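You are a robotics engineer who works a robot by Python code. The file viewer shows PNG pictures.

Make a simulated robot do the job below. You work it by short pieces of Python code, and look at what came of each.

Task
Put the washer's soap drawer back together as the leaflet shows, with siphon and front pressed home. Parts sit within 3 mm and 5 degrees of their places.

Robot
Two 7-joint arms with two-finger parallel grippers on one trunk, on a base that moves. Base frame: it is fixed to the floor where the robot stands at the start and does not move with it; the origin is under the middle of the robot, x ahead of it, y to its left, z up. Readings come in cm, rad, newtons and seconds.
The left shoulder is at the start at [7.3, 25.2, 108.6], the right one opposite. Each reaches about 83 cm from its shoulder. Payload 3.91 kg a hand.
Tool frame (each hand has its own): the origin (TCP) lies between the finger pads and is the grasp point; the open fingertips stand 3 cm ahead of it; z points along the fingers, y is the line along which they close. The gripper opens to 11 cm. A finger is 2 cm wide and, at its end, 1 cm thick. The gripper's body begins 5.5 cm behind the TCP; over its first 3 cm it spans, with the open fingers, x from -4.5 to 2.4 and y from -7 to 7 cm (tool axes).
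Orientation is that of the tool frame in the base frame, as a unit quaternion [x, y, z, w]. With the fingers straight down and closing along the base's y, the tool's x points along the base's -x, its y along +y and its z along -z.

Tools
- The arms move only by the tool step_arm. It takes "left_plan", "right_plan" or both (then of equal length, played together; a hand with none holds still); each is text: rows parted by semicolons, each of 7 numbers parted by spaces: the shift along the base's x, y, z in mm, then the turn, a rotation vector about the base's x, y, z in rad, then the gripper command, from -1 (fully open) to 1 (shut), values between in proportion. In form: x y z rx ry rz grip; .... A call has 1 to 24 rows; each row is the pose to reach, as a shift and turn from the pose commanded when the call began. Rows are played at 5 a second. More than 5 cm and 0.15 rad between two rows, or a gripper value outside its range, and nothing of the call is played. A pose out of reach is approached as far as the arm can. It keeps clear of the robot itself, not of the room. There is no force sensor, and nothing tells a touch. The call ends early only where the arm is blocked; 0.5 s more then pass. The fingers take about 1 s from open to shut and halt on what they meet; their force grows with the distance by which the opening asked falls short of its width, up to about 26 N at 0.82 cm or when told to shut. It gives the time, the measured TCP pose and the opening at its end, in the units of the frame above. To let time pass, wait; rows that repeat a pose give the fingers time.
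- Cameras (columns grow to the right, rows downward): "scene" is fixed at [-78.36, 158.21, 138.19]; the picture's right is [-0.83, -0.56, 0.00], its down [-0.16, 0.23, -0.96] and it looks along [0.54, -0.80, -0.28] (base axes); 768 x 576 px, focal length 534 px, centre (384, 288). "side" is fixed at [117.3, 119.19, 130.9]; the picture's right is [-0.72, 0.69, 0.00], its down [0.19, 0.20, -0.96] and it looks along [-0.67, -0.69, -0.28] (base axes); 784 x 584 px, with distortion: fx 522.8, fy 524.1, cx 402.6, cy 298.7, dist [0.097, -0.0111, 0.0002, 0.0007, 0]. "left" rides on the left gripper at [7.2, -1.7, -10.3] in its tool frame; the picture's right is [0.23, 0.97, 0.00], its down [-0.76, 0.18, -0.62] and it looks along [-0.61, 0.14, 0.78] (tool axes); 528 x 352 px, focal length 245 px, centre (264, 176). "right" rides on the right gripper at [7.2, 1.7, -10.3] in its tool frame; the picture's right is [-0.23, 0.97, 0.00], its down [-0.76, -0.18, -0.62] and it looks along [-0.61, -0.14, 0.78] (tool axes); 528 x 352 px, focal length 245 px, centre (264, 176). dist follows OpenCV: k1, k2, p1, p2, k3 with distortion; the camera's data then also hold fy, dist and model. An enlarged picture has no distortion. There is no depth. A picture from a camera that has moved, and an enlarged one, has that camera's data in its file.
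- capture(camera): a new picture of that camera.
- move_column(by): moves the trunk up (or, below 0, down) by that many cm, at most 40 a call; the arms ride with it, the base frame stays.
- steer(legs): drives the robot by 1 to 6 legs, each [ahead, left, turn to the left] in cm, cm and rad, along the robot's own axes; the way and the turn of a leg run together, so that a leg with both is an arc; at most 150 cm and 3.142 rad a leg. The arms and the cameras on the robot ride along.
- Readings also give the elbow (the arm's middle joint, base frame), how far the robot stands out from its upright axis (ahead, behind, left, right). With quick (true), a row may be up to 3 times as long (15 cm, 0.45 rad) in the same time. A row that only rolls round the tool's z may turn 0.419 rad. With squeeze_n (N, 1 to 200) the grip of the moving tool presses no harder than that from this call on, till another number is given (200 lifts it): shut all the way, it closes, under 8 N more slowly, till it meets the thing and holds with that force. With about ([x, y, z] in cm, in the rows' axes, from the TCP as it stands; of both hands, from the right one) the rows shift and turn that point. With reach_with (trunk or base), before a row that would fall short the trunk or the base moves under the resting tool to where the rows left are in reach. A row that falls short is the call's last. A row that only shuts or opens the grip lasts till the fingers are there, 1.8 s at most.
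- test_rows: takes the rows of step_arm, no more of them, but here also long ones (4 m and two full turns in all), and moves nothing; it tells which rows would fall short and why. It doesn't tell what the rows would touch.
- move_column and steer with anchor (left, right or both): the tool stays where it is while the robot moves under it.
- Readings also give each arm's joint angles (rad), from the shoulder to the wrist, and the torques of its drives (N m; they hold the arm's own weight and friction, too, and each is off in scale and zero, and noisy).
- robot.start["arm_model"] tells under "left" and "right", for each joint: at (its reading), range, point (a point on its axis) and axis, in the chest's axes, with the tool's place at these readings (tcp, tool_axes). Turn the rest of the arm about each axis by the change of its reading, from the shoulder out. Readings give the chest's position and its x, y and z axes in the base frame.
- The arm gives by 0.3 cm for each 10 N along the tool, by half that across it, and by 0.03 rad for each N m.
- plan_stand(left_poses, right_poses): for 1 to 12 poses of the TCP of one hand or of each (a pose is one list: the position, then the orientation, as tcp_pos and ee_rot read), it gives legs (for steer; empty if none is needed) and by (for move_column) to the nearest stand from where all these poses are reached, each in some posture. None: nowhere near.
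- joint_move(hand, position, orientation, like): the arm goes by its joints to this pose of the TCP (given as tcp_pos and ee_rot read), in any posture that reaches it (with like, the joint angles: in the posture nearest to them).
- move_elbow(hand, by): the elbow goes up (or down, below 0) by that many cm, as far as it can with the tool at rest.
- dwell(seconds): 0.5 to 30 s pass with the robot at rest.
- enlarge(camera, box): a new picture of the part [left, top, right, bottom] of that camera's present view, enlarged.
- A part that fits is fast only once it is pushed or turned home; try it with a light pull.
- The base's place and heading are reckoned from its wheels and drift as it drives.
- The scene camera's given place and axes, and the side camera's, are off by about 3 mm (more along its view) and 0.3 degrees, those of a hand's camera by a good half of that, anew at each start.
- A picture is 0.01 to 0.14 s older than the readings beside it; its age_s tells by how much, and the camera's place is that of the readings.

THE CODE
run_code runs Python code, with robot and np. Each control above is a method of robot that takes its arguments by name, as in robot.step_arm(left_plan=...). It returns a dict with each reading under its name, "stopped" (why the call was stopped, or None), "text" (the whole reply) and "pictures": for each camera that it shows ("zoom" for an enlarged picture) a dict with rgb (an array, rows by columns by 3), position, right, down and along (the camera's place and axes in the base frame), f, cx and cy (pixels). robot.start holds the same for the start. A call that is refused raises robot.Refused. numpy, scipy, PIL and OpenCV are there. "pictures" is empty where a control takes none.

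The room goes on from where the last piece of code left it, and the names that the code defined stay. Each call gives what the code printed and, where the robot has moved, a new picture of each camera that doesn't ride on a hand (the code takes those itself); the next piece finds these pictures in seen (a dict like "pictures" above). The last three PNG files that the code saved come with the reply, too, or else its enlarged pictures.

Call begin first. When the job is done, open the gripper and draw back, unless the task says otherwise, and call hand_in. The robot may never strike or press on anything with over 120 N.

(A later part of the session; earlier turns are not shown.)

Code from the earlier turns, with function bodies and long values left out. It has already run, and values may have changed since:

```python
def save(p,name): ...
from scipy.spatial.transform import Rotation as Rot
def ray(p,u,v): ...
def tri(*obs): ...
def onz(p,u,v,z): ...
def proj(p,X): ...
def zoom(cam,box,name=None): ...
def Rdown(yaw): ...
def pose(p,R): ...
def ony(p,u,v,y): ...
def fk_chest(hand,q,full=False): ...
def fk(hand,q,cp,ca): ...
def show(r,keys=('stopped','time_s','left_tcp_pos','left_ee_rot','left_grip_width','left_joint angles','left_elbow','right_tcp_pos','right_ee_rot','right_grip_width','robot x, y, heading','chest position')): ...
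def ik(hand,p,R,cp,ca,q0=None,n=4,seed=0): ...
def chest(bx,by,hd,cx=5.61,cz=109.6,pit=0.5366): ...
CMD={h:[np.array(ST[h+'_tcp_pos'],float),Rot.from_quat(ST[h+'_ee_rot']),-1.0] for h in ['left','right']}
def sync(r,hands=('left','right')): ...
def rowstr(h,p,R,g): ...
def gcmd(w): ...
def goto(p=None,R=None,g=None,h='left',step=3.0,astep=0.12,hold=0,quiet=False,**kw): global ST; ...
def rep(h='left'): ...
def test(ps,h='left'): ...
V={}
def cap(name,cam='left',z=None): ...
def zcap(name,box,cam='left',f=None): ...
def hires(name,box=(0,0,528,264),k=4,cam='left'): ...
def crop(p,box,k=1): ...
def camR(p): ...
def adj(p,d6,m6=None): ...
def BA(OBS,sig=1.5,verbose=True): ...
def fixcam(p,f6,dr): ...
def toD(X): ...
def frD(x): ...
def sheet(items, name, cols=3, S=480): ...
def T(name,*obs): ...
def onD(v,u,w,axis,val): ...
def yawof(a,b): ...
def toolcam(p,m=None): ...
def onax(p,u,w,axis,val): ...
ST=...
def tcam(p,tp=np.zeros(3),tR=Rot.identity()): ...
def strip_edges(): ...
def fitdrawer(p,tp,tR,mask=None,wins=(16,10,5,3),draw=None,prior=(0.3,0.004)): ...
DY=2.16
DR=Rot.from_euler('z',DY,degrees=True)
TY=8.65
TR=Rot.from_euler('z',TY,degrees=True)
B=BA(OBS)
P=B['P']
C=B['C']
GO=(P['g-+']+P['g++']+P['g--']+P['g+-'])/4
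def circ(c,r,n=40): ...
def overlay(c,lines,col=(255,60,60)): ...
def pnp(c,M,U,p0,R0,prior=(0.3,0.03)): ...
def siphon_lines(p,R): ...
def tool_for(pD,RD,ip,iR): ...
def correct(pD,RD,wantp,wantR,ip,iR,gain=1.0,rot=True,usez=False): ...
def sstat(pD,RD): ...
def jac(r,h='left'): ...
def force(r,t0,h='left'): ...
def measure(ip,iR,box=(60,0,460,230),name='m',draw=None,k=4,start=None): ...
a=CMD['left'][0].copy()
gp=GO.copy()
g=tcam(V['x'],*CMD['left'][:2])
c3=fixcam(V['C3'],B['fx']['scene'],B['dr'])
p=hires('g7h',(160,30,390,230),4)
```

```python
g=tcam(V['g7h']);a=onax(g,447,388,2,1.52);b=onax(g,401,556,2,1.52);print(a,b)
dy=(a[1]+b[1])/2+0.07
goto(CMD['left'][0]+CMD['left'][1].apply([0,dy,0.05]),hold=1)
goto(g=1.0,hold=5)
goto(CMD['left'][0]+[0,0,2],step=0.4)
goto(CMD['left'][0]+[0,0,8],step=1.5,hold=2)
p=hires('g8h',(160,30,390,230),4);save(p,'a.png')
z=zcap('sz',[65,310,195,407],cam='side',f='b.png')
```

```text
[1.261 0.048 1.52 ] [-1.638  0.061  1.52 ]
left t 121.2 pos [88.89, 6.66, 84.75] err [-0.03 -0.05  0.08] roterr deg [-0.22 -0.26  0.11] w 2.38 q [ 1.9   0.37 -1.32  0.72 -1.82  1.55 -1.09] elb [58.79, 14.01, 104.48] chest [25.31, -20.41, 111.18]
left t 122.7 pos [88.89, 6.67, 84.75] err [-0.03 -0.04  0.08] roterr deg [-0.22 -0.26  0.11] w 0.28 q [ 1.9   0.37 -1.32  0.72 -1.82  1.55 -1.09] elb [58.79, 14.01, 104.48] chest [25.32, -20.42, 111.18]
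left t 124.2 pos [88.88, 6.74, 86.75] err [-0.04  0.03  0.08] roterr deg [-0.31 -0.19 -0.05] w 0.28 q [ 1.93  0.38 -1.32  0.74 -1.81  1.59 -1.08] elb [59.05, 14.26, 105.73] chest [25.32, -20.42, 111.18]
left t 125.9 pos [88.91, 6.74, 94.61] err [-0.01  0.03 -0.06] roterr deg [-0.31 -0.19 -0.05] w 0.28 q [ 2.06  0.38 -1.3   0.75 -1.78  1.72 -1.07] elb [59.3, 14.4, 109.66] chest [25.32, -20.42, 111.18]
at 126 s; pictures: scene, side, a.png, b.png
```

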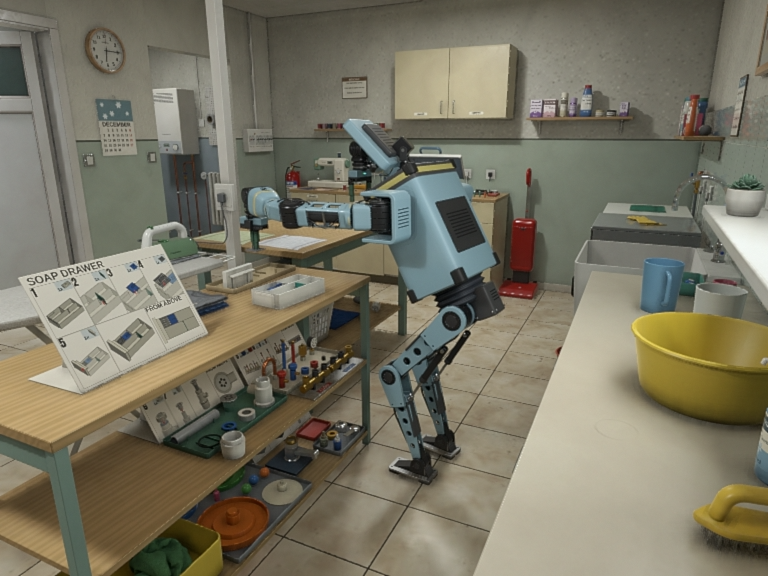

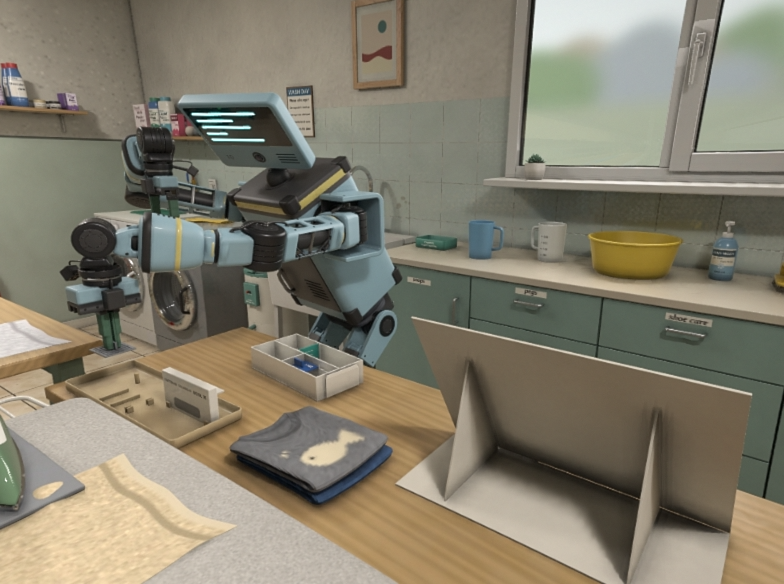

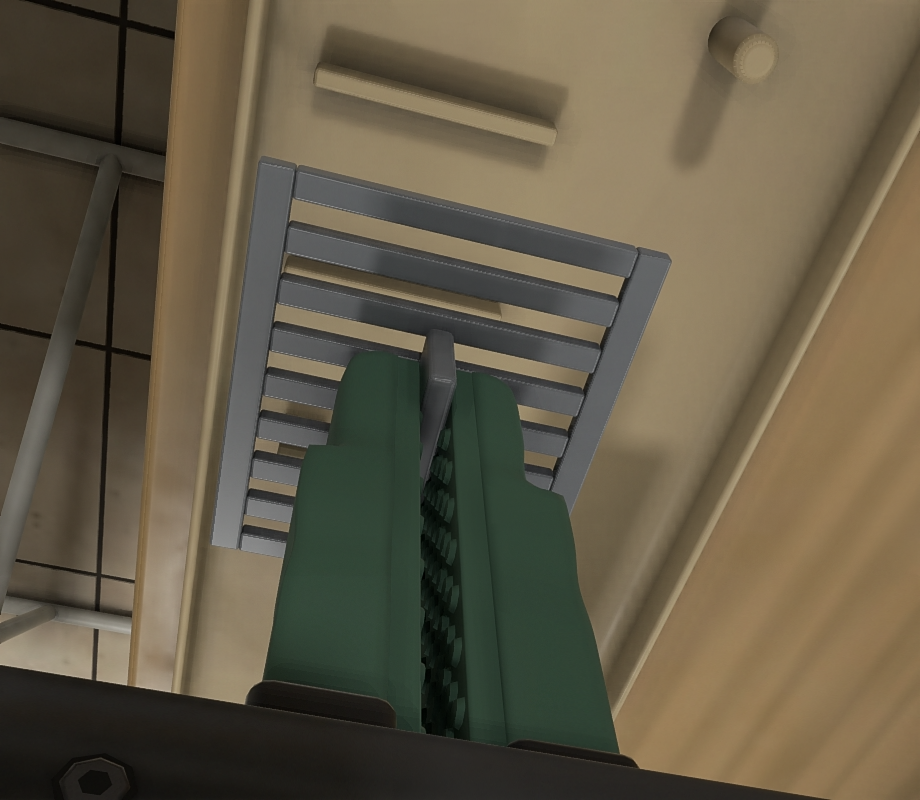

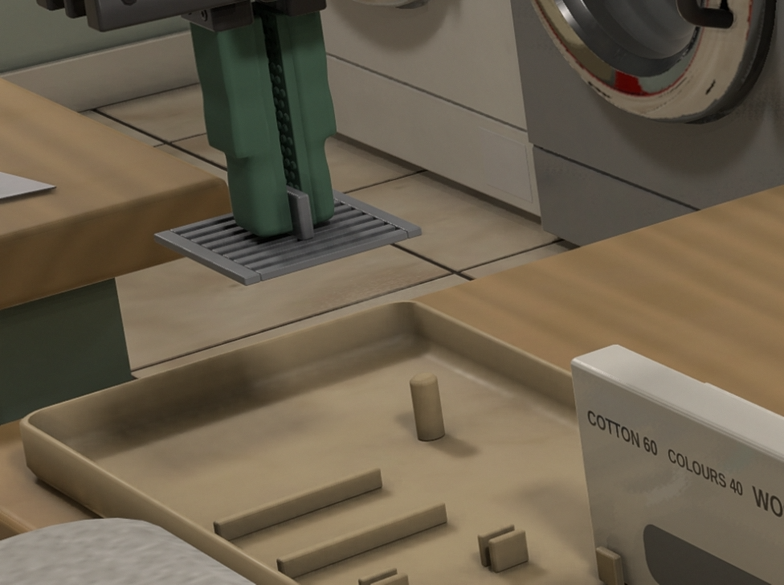

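```python
Rg=Rdown(90+TY);R0=Rg.inv()*TR;p0=np.array([-0.1,-0.07,3.05])
g=tcam(V['g8h'])
ip,iR=pnp(g,[(2.88,-3.17,0),(-2.88,-3.17,0),(2.88,3.17,0),(0,-1.47,1.58)],[(259,163),(671,260),(212,545),(444,380)],p0,R0,prior=(0.3,0.01))
print(ip)
GXY=np.array([3.25,8.96]);I3=Rot.identity()
def gstat(pD,RD): print('grid',pD.round(2),'rot',np.degrees(RD.as_rotvec()).round(2))
tp_,tR_=tool_for([3.25,8.8,1.0],I3,ip,iR)
goto([75,15,97],tR_,quiet=True)
goto([tp_[0],tp_[1],95],tR_,quiet=True)
goto(tp_,tR_,step=1.0,hold=3)
pD,RD=measure(ip,iR,box=(100,0,440,230),draw='a.png');gstat(pD,RD)
```

```text
pnp res [-0.2  0.5  0.4  0.4 -0.2 -0.2 -0.  -0.8] dp [ 0.057  0.034 -0.043] dr [ 0.18  0.08 -0.23]
[-0.043 -0.036  3.007]
left t 131.7 pos [57.77, 31.6, 89.84] err [-0.05  0.01  0.14] roterr deg [-0.4  -0.18  0.01] w 0.28 q [ 1.69  1.66 -1.24  1.96 -1.56  1.5  -1.23] elb [27.58, 38.42, 110.86] chest [25.32, -20.42, 111.18]
fit n 228 inl 144 med 0.64 dpos [-0.07  -0.117 -0.225] drot [-0.36  0.05 -0.22]
grid [3.17 8.67 0.92] rot [-0.36  0.07 -0.22]
at 132 s; pictures: scene, side, a.png
```

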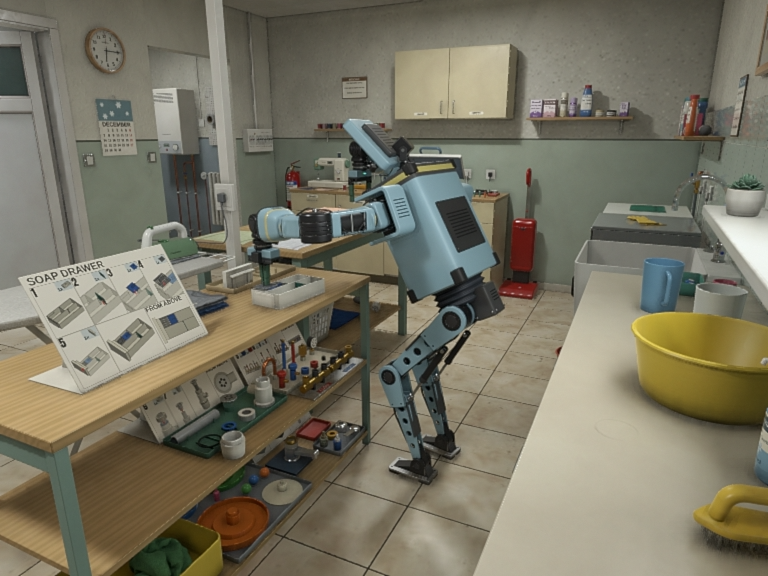

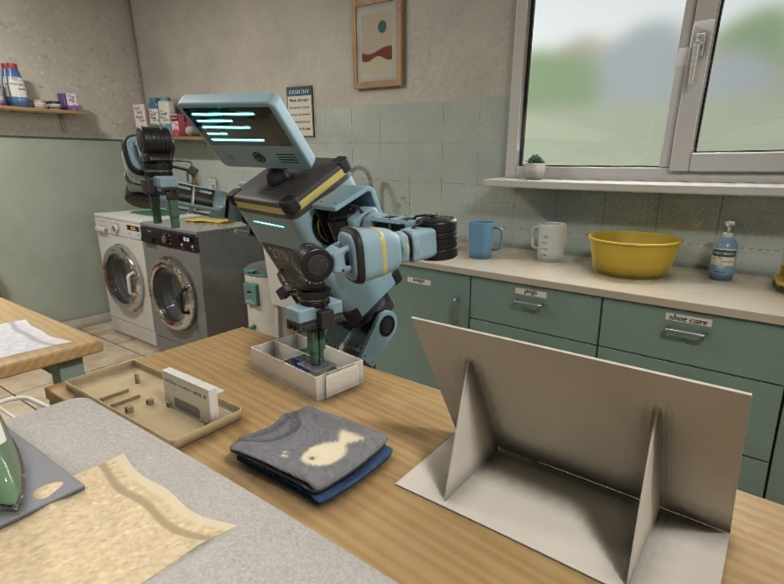

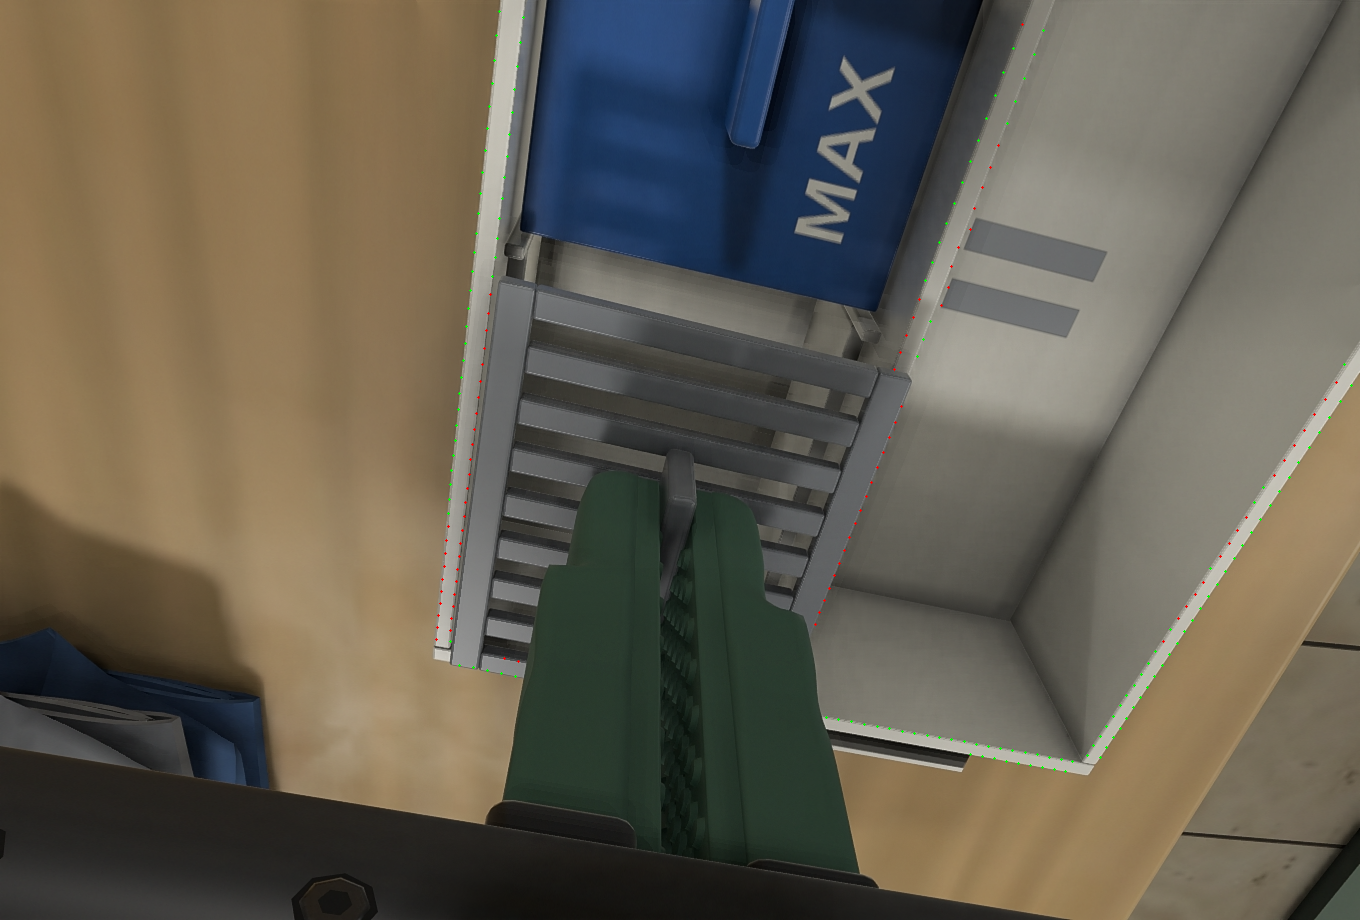

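```python
a,b=correct(pD,RD,[3.25,8.8,0],I3,ip,iR,gain=0.8)
goto(a+[0,0,-0.4],b,step=0.2,hold=2,quiet=True)
pD,RD=measure(ip,iR,box=(100,0,440,230));gstat(pD,RD)
T0=np.array(ST['left_joint torques'])
if abs(pD[0]-3.25)>0.04:
    a,b=correct(pD,RD,[3.25,8.8,0],I3,ip,iR,gain=0.6,rot=False)
    goto(a+[0,0,-0.1],b,step=0.2,hold=2,quiet=True)
    pD,RD=measure(ip,iR,box=(100,0,440,230));gstat(pD,RD)
for i in range(3):
    goto(CMD['left'][0]+[0,0,-0.25],step=0.1,hold=2,quiet=True)
    F=force(ST,T0);print('cmd z',CMD['left'][0][2].round(2),'meas',ST['left_tcp_pos'][2],'F',F)
    if F[2]<-4:break
pD,RD=measure(ip,iR,box=(100,0,440,230));gstat(pD,RD)
save(crop(V['m'],(380,150,1000,750),1.5),'a.png')
z=zcap('sz',[240,305,375,405],cam='side',f='b.png')
```

```text
fit n 234 inl 153 med 0.52 dpos [ 0.008 -0.059 -0.084] drot [0.02 0.17 0.11]
grid [3.31 8.85 0.61] rot [0.31 0.12 0.29]
fit n 221 inl 150 med 0.49 dpos [-0.064 -0.067  0.044] drot [-0.05  0.08  0.15]
grid [3.21 8.81 0.52] rot [0.24 0.03 0.33]
cmd z 88.95 meas 88.94 F [-0.1  0.1  0.1]
cmd z 88.7 meas 88.76 F [-0.1  0.1  0.6]
cmd z 88.45 meas 88.57 F [-0.3  0.2  0.7]
fit n 236 inl 182 med 0.58 dpos [ 0.008 -0.174 -0.086] drot [-0.    0.21  0.08]
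grid [ 3.27  8.7  -0.21] rot [0.29 0.16 0.26]
at 137 s; pictures: scene, side, a.png, b.png
```

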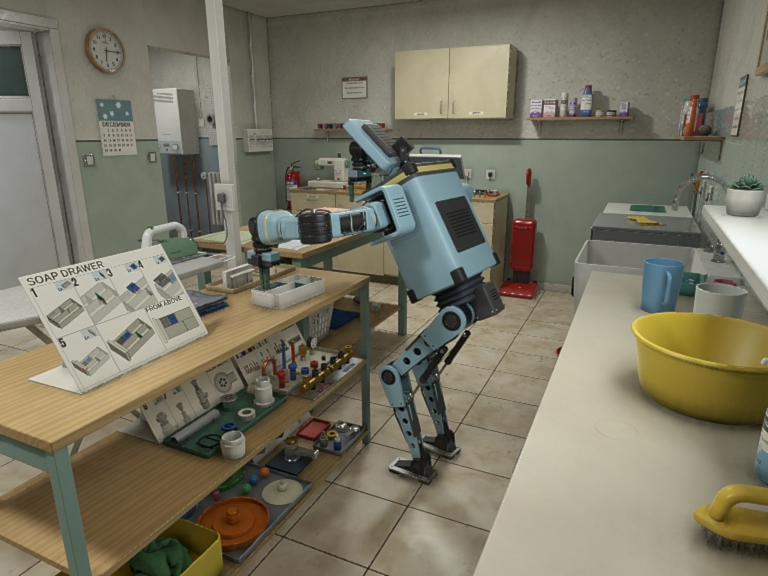

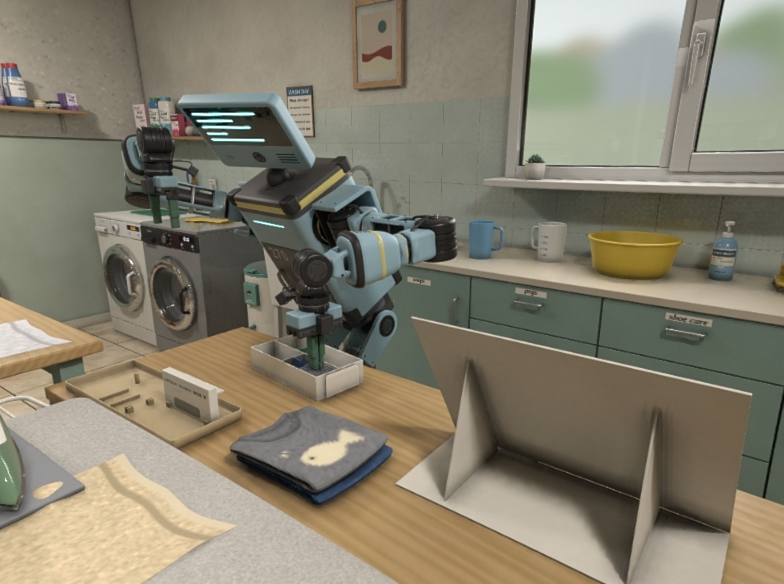

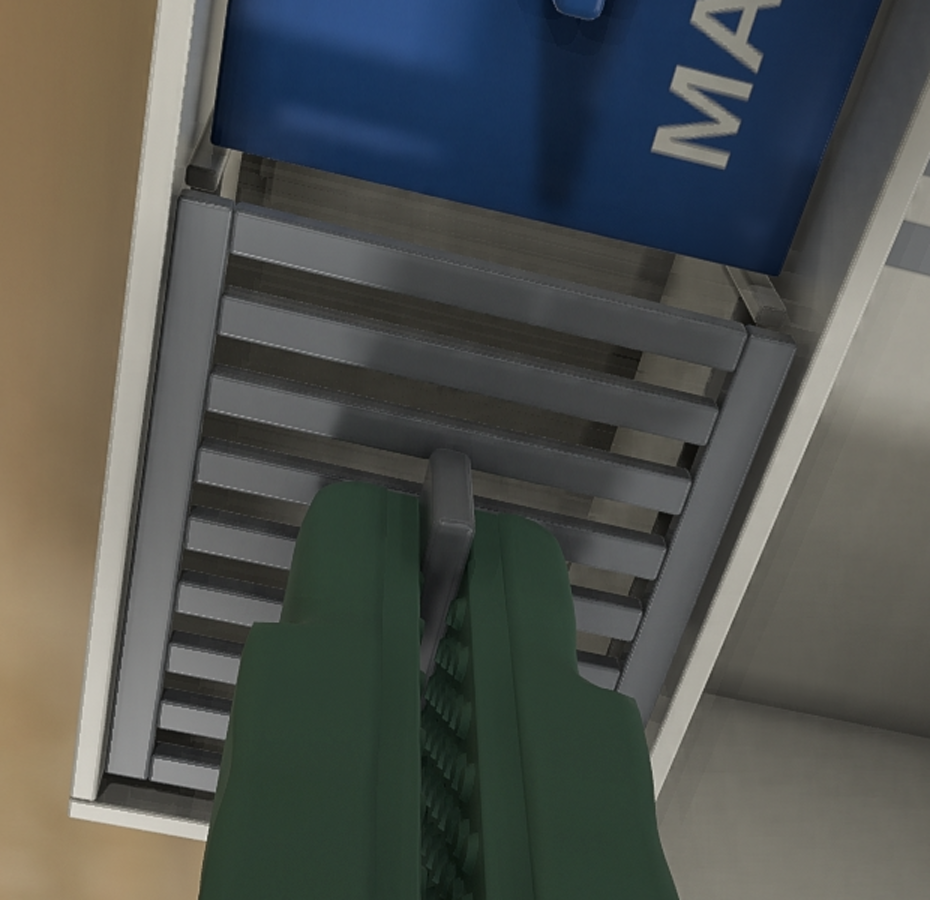

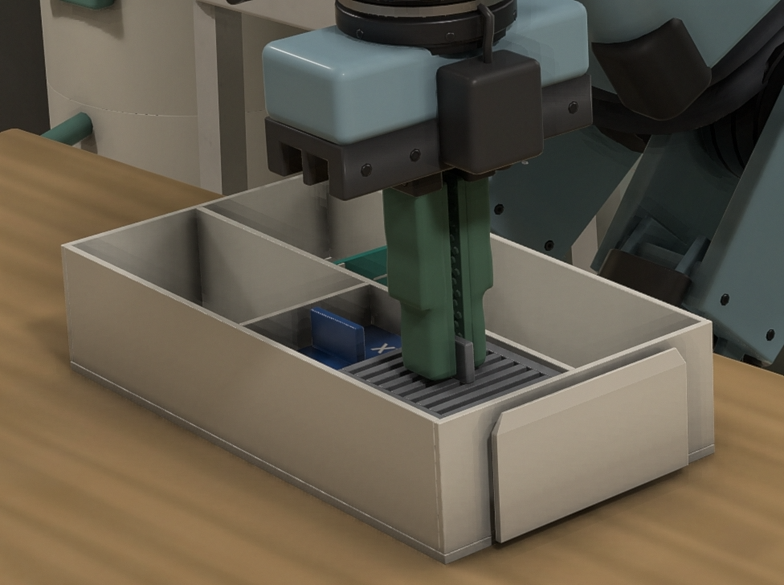

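```python
goto(CMD['left'][0]+DR.apply([0,0.28,-0.25]),step=0.1,hold=2,quiet=True)
pD,RD=measure(ip,iR,box=(100,0,440,230));gstat(pD,RD);print(force(ST,T0))
if abs(pD[1]-8.97)>0.05:
    goto(CMD['left'][0]+DR.apply([0,0.8*(8.98-pD[1]),-0.1]),step=0.1,hold=2,quiet=True)
for i in range(7):
    goto(CMD['left'][0]+[0,0,-0.2],step=0.1,hold=2,quiet=True)
    F=force(ST,T0);print('cmd z',CMD['left'][0][2].round(2),'meas',ST['left_tcp_pos'][2],'F',F)
    if F[2]<-3.5:break
pD,RD=measure(ip,iR,box=(100,0,440,230));gstat(pD,RD)
save(crop(V['m'],(380,150,1000,750),1.5),'a.png')
z=zcap('sz',[240,305,375,405],cam='side',f='b.png')
```

```text
fit n 234 inl 185 med 0.61 dpos [-0.037 -0.203 -0.052] drot [-0.05  0.28  0.09]
grid [ 3.22  8.95 -0.5 ] rot [0.25 0.23 0.27]
[-0.5  0.2  0.8]
cmd z 88.0 meas 88.03 F [-1.6  0.7  1.8]
cmd z 87.8 meas 87.93 F [-0.6  0.4  1.1]
cmd z 87.6 meas 87.6 F [-2.1  1.5  1.3]
cmd z 87.4 meas 87.4 F [-0.6  0.6  0.1]
cmd z 87.2 meas 87.02 F [-0.8  0.7  1. ]
cmd z 87.0 meas 87.19 F [-2.6  2.  -1.9]
cmd z 86.8 meas 87.18 F [-2.2  1.1 -5.7]
fit n 220 inl 157 med 0.65 dpos [-0.01  -0.21  -0.105] drot [-0.46  0.13  0.05]
grid [ 3.25  8.92 -1.62] rot [-0.17  0.09  0.22]
at 146 s; pictures: scene, side, a.png, b.png
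```

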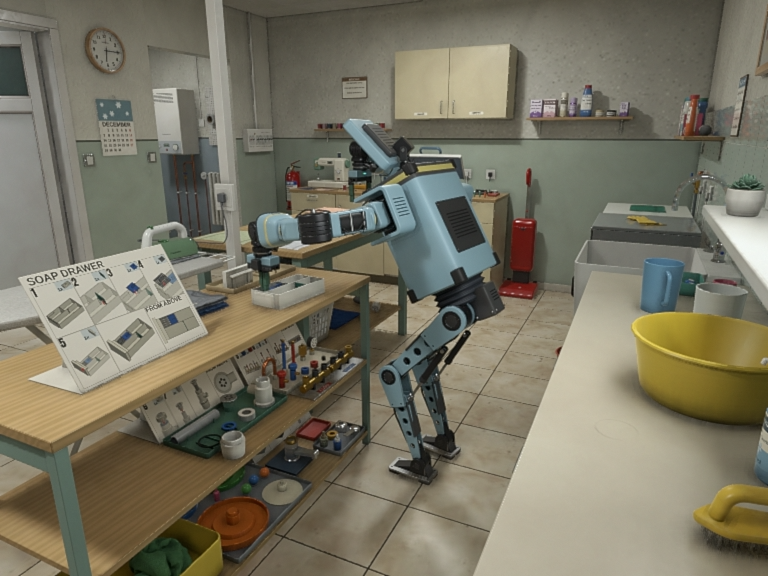

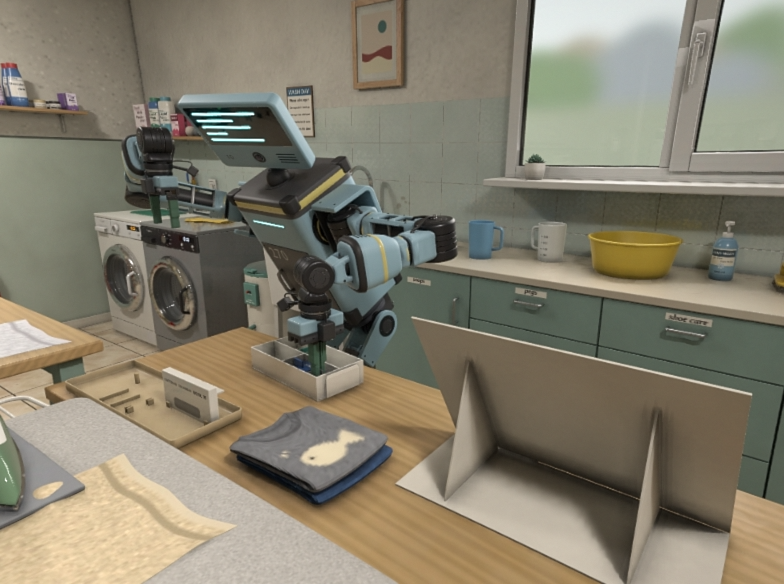

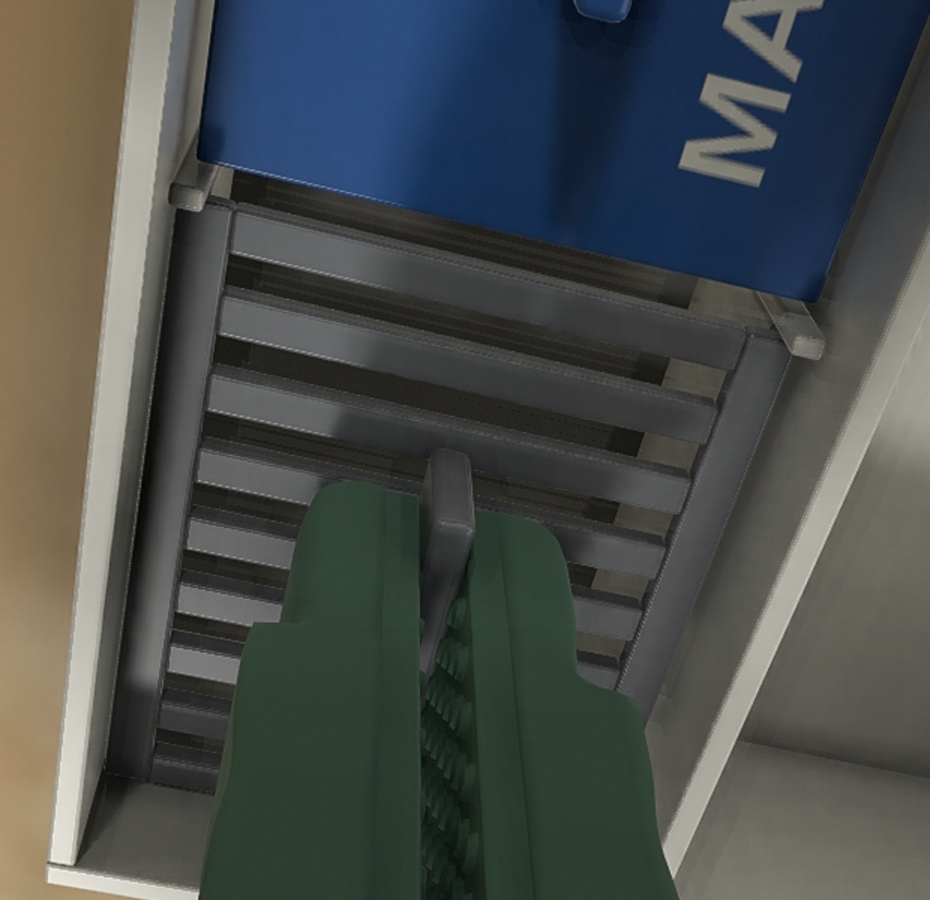

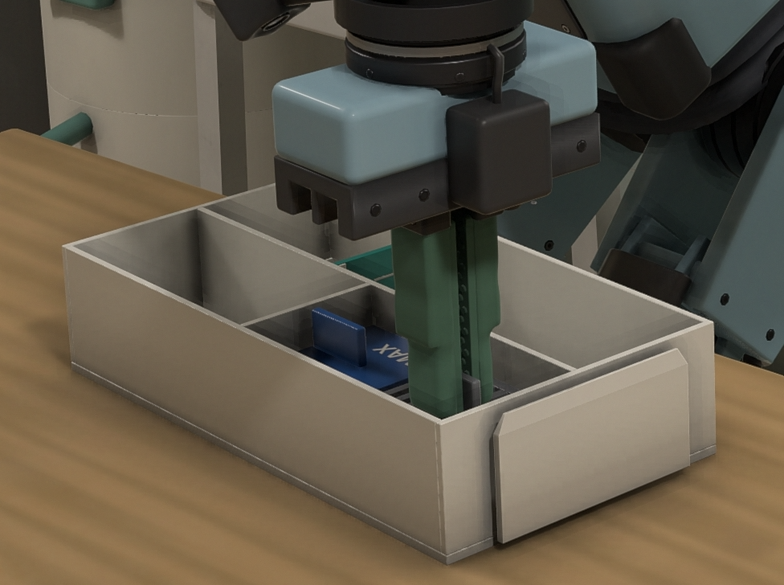

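```python
goto(CMD['left'][0]+[0,0,0.2],hold=1,quiet=True)
goto(g=gcmd(1.5),hold=4)
goto(CMD['left'][0]+[0,0,8],step=1.0)
goto([54.5,33.9,93],Rdown(180+DY),g=-1,hold=4)
p=hires('d6h',(100,0,500,230),4);tp,tR=fitdrawer(p,*CMD['left'][:2]);save(p,'a.png');p['tp']=tp;p['tR']=tR
```

```text
left t 147.8 pos [57.86, 31.95, 87.04] err [0.03 0.01 0.04] roterr deg [-0.45  0.1  -0.33] w 1.47 q [ 1.64  1.64 -1.26  1.94 -1.59  1.43 -1.23] elb [27.97, 38.11, 110.72] chest [25.32, -20.42, 111.18]
left t 149.8 pos [57.83, 31.89, 95.17] err [-0.   -0.05  0.17] roterr deg [-0.45 -0.06 -0.33] w 1.47 q [ 1.72  1.65 -1.1   1.94 -1.51  1.66 -1.24] elb [27.57, 38.22, 111.21] chest [25.32, -20.43, 111.18]
left t 153.4 pos [54.48, 33.79, 93.04] err [-0.02 -0.11  0.04] roterr deg [ 0.23 -0.11  0.02] w 10.98 q [ 1.69  1.78 -1.18  2.   -1.5   1.54  0.27] elb [23.73, 38.02, 112.88] chest [25.4, -20.64, 111.19]
fit n 521 inl 466 med 0.39 dpos [ 0.001 -0.321  0.04 ] drot [ 0.31  0.07 -0.12]
at 153 s; pictures: scene, side, a.png
```

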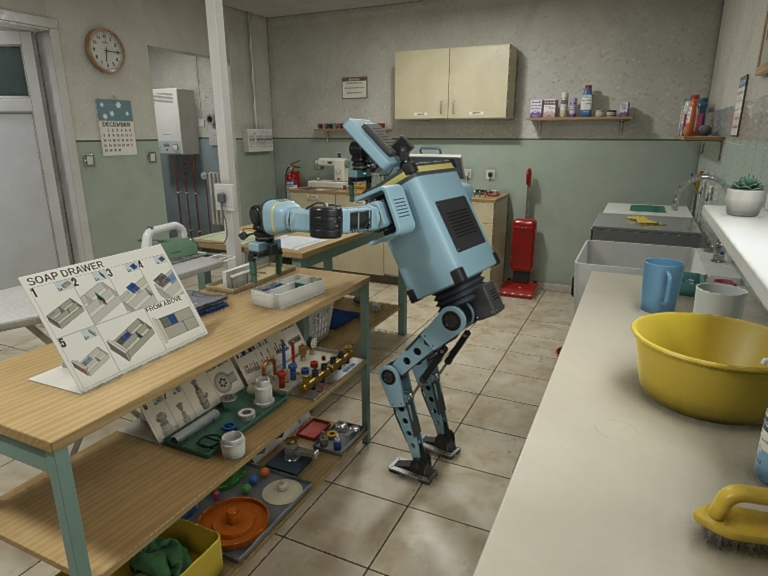

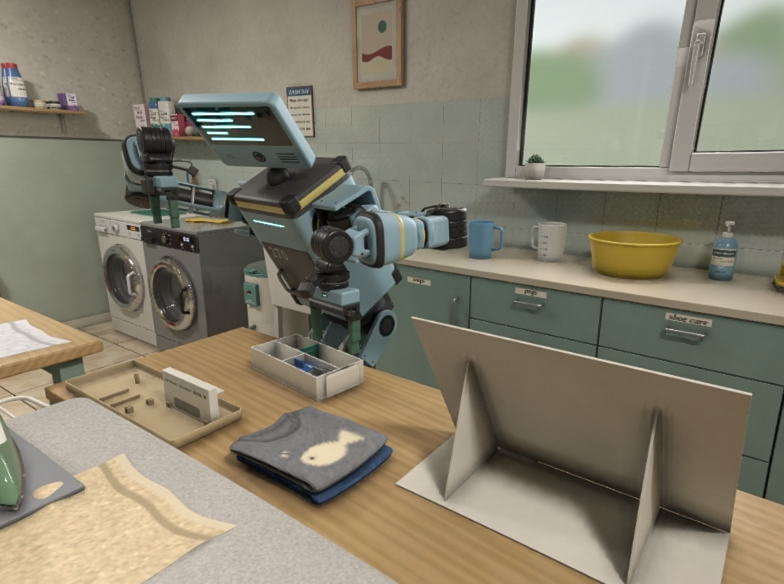

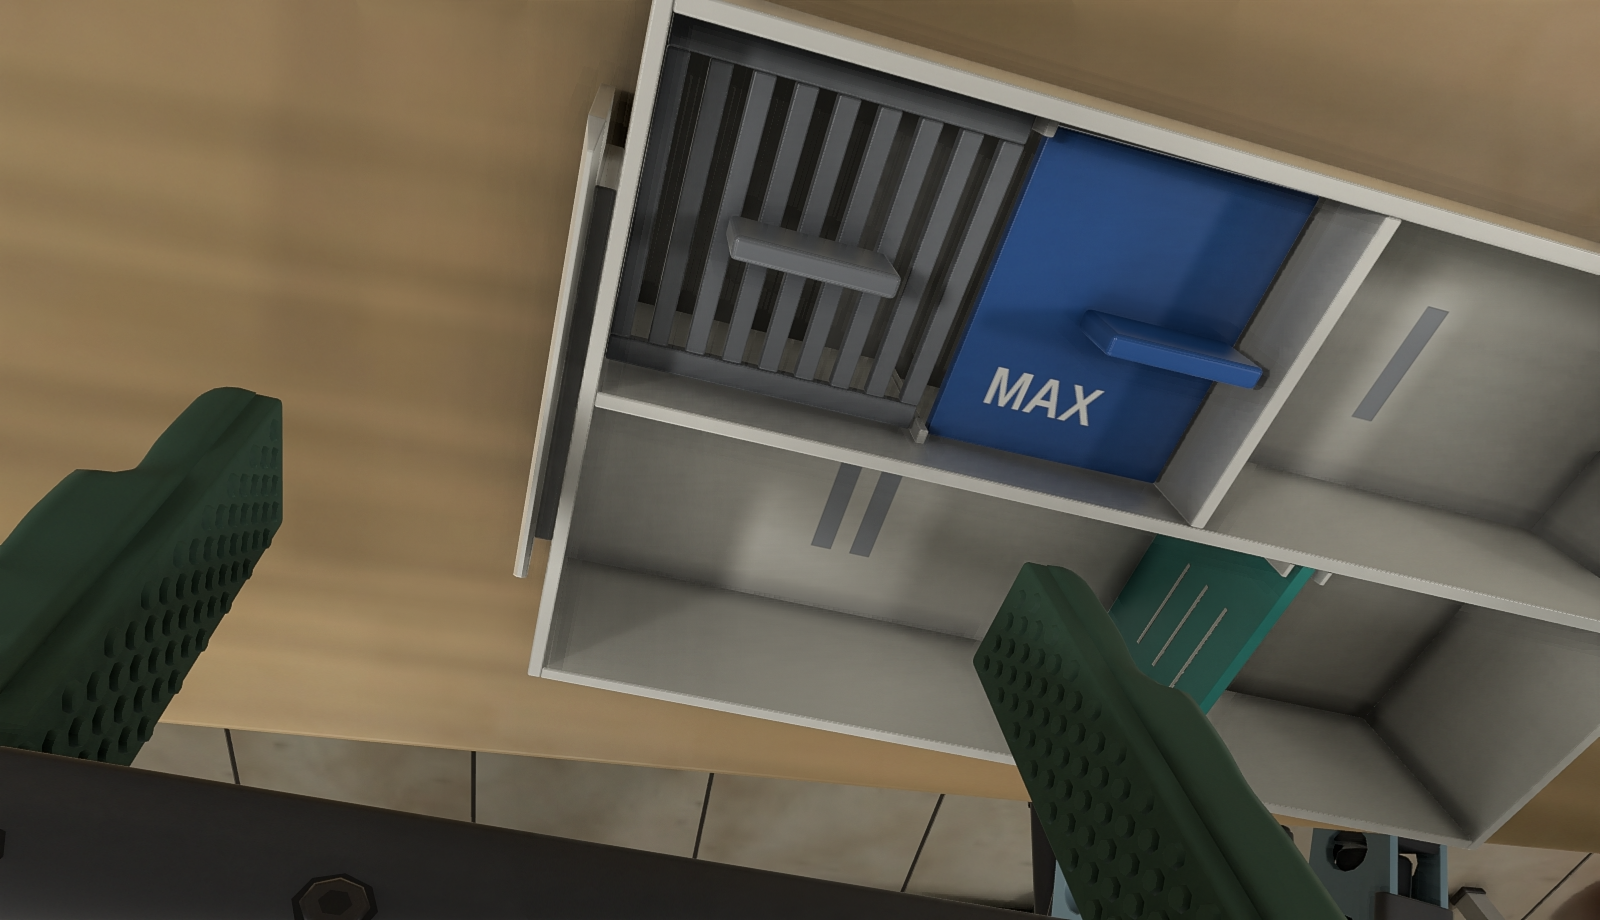

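```python
c6=tcam(V['d6h'],V['d6h']['tp'],V['d6h']['tR']);C['d6h']=c6
sheet([(V['d6h'],610,135,60),(V['d6h'],530,555,45),(V['t4h'],435,365,70),(V['t4h'],725,425,70),(V['t1h'],955,410,60),(V['t3h'],490,420,45)],'a.png')
FO=(P['l--']+P['l-+'])/2
for k in P:
    if k[0] in 'lrf': print(k,TR.inv().apply(P[k]-FO).round(2))
```

```text
ft++ [3.94 7.79 1.88]
ft+- [ 3.87 -7.76  1.88]
ft-+ [2.41 7.83 1.74]
ft-- [ 2.28 -7.78  1.82]
l-+ [0.01 6.5  0.03]
l-- [-0.01 -6.5  -0.03]
lr+ [2.13 6.41 0.06]
lr- [ 2.13 -6.45  0.06]
r1i [ 1.56 -3.71 -5.79]
r1o [ 1.62 -4.98 -5.86]
r2i [ 1.42  3.67 -5.64]
r2o [ 1.42  5.01 -5.69]
at 153 s; pictures: a.png
```

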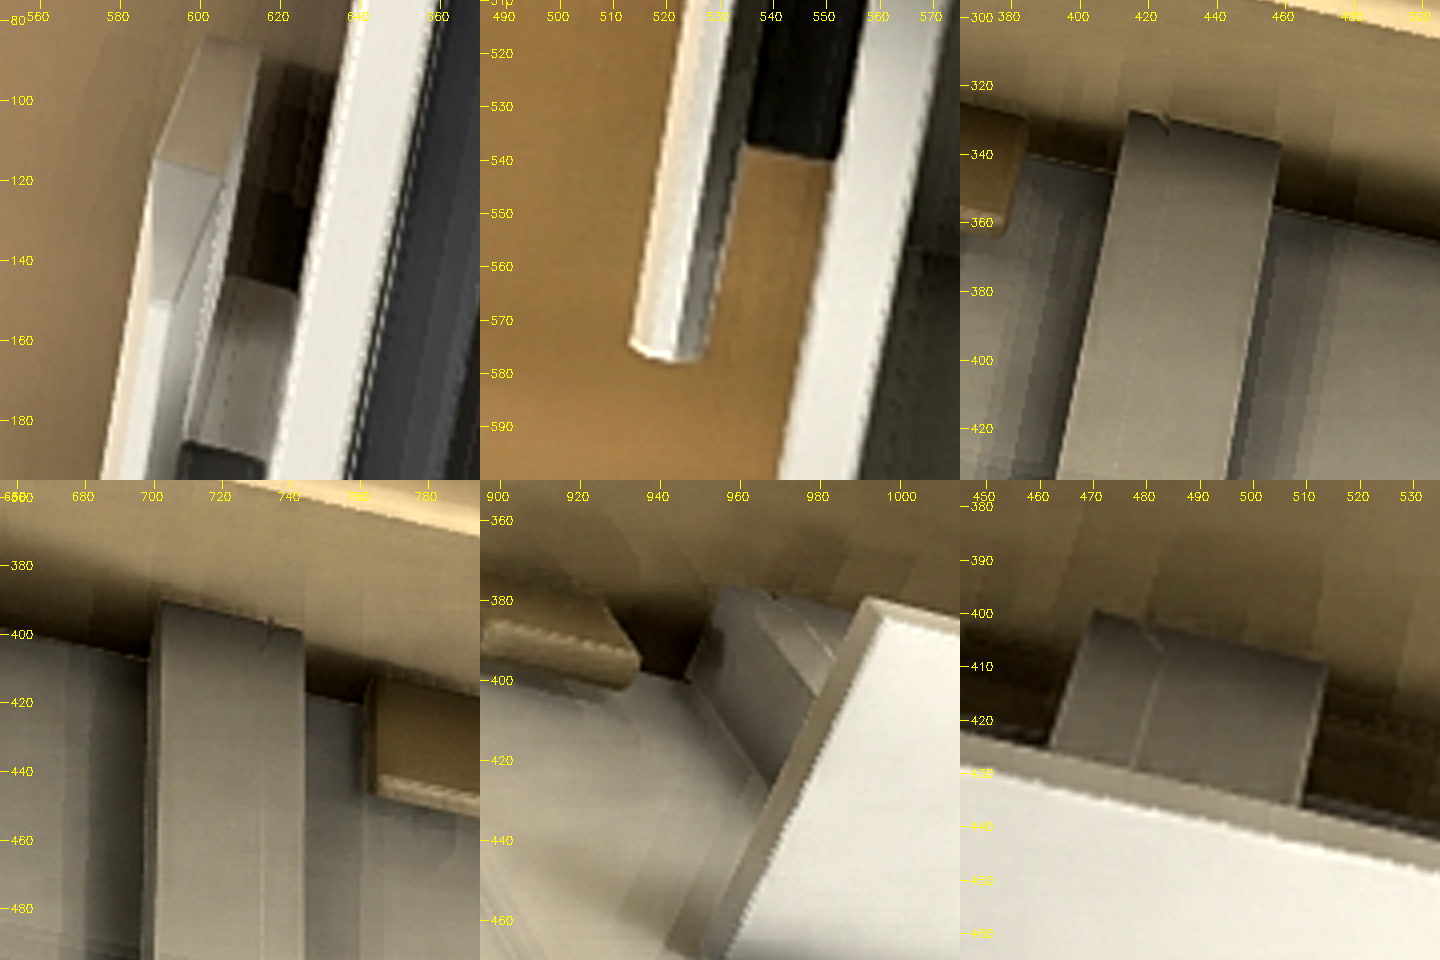

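```python
print('shoulder',onD('d6h',589,115,2,-1.0),onD('d6h',606,118.5,2,-1.0),'top',onD('d6h',588,149,2,-0.23),onD('d6h',593,150,2,-0.23))
print('far top',onD('d6h',517,577,2,-0.23),onD('d6h',521,578,2,-0.23),'far sh',onD('d6h',513.5,574,2,-1),onD('d6h',526.5,577,2,-1))
for z in(-0.6,-1.0,-1.4):print('neck',onD('d6h',608,185,2,z),onD('d6h',632,190,2,z),onD('d6h',535,537,2,z))
def onT(v,u,w,axis,val):
    o,d=ray(C[v],u,w);o=TR.inv().apply(o-FO);d=TR.inv().apply(d);return (o+d*(val-o[axis])/d[axis]).round(2)
zb=80.65-FO[2];print(zb)
print('rail back',onT('t4h',414.5,327.5,2,zb),onT('t4h',426,330,2,zb),onT('t4h',459,336,2,zb),onT('t4h',702,390,2,zb),onT('t4h',734,396,2,zb),onT('t4h',745,399,2,zb))
print('panel back',onT('t4h',400,343,2,zb),onT('t4h',480,360,2,zb),onT('t4h',680,404,2,zb),onT('t4h',755,419,2,zb))
print('t1h',onT('t1h',957,377,2,zb),onT('t1h',947,400,2,zb))
print('t3h',onT('t3h',470.5,399.5,2,zb),onT('t3h',480,402,2,zb),onT('t3h',514,409.5,2,zb))
fg=FO+TR.apply([3.05,0,0])
goto([68,27,98],Rdown(140),quiet=True)
goto([fg[0],fg[1],96],Rdown(90+TY),g=gcmd(3.6),hold=4)
p=hires('f1h',(130,0,420,230),4);save(p,'a.png')
```

```text
shoulder [ 4.49 13.19 -1.  ] [ 4.5 12.9 -1. ] top [ 4.13 13.09 -0.23] [ 4.13 13.01 -0.23]
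far top [-4.13 13.09 -0.23] [-4.14 13.   -0.23] far sh [-4.55 13.2  -1.  ] [-4.56 12.91 -1.  ]
neck [ 3.61 12.67 -0.6 ] [ 3.63 12.26 -0.6 ] [-3.3  12.87 -0.6 ]
neck [ 3.54 12.67 -1.  ] [ 3.55 12.25 -1.  ] [-3.53 12.87 -1.  ]
neck [ 3.46 12.68 -1.4 ] [ 3.48 12.25 -1.4 ] [-3.76 12.88 -1.4 ]
-5.697390797242463
rail back [ 1.45 -4.99 -5.7 ] [ 1.45 -4.65 -5.7 ] [ 1.4 -3.7 -5.7] [ 1.44  3.68 -5.7 ] [ 1.39  4.68 -5.7 ] [ 1.42  5.04 -5.7 ]
panel back [ 2.25 -5.33 -5.7 ] [ 2.24 -2.95 -5.7 ] [ 2.28  3.29 -5.7 ] [ 2.23  5.71 -5.7 ]
t1h [ 1.55 -4.98 -5.7 ] [ 2.24 -4.97 -5.7 ]
t3h [ 1.5  -4.97 -5.7 ] [ 1.51 -4.69 -5.7 ] [ 1.5  -3.69 -5.7 ]
left t 157.6 pos [81.39, 23.27, 96.01] err [-0.13 -0.06  0.01] roterr deg [-0.31 -0.19  0.11] w 3.6 q [ 1.98  0.84 -1.21  1.11 -1.76  1.78 -1.18] elb [51.41, 27.65, 108.78] chest [25.4, -20.47, 111.31]
at 158 s; pictures: scene, side, a.png
```

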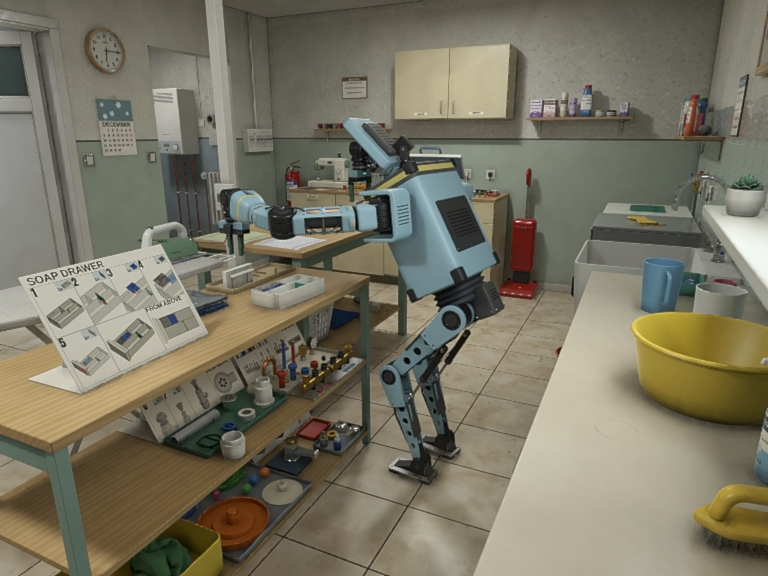

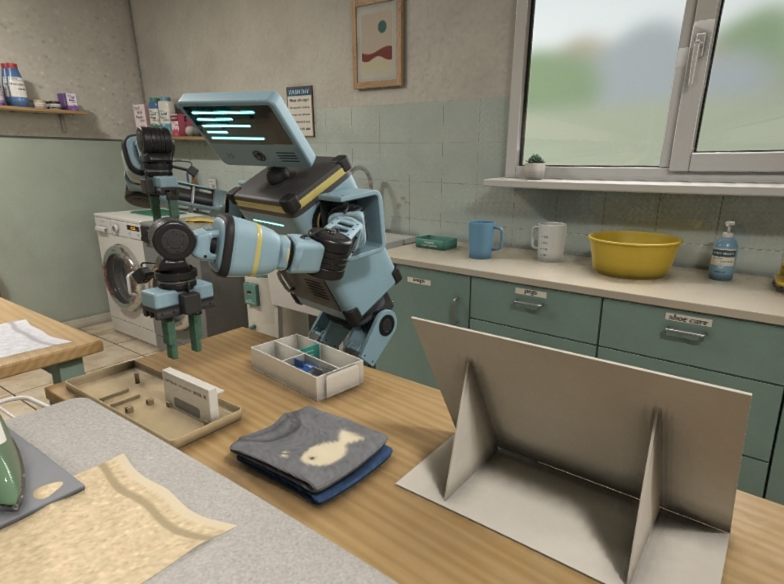

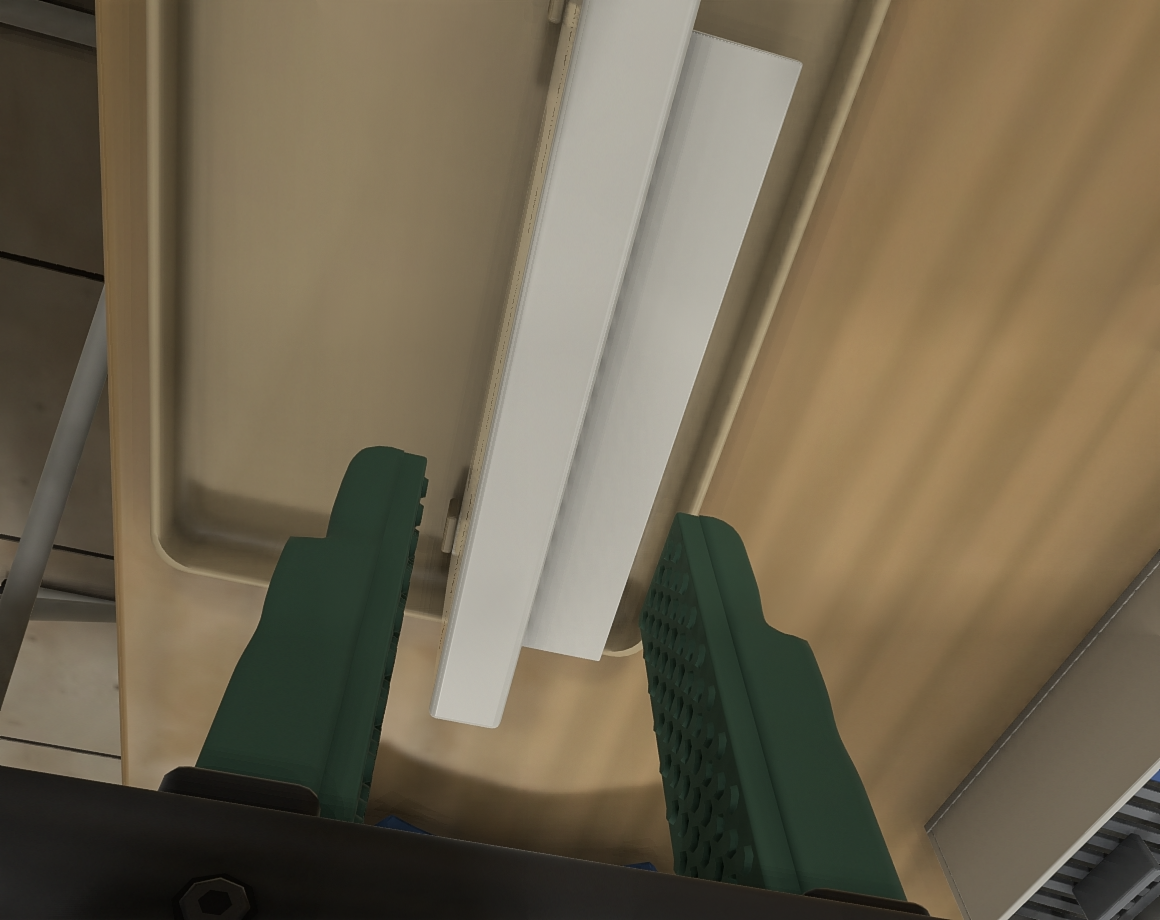

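```python
g=tcam(V['f1h']);print(onax(g,432,713,2,7.85),onax(g,498,727,2,7.85),onax(g,581,0,2,7.85),onax(g,699,0,2,7.85),onax(g,802,65,2,9.65),onax(g,600,660,2,9.65))
goto([fg[0],fg[1],89.45],step=0.8,hold=2)
p=hires('f2h',(130,0,420,230),4);save(p,'a.png')
z=zcap('sz',[120,335,250,432],cam='side',f='b.png');z2=zcap('cz',[195,225,323,321],cam='scene',f='c.png')
```

```text
[-7.838 -0.829  7.85 ] [-7.904  0.806  7.85 ] [ 6.457 -0.896  7.85 ] [6.866 0.852 7.85 ] [6.377 3.14  9.65 ] [-6.634  3.122  9.65 ]
left t 159.9 pos [81.52, 23.47, 89.49] err [-0.    0.14  0.04] roterr deg [-0.31 -0.19  0.11] w 3.6 q [ 1.87  0.84 -1.22  1.12 -1.78  1.66 -1.18] elb [50.84, 27.54, 106.14] chest [25.39, -20.48, 111.31]
at 160 s; pictures: scene, side, a.png, b.png, c.png
```

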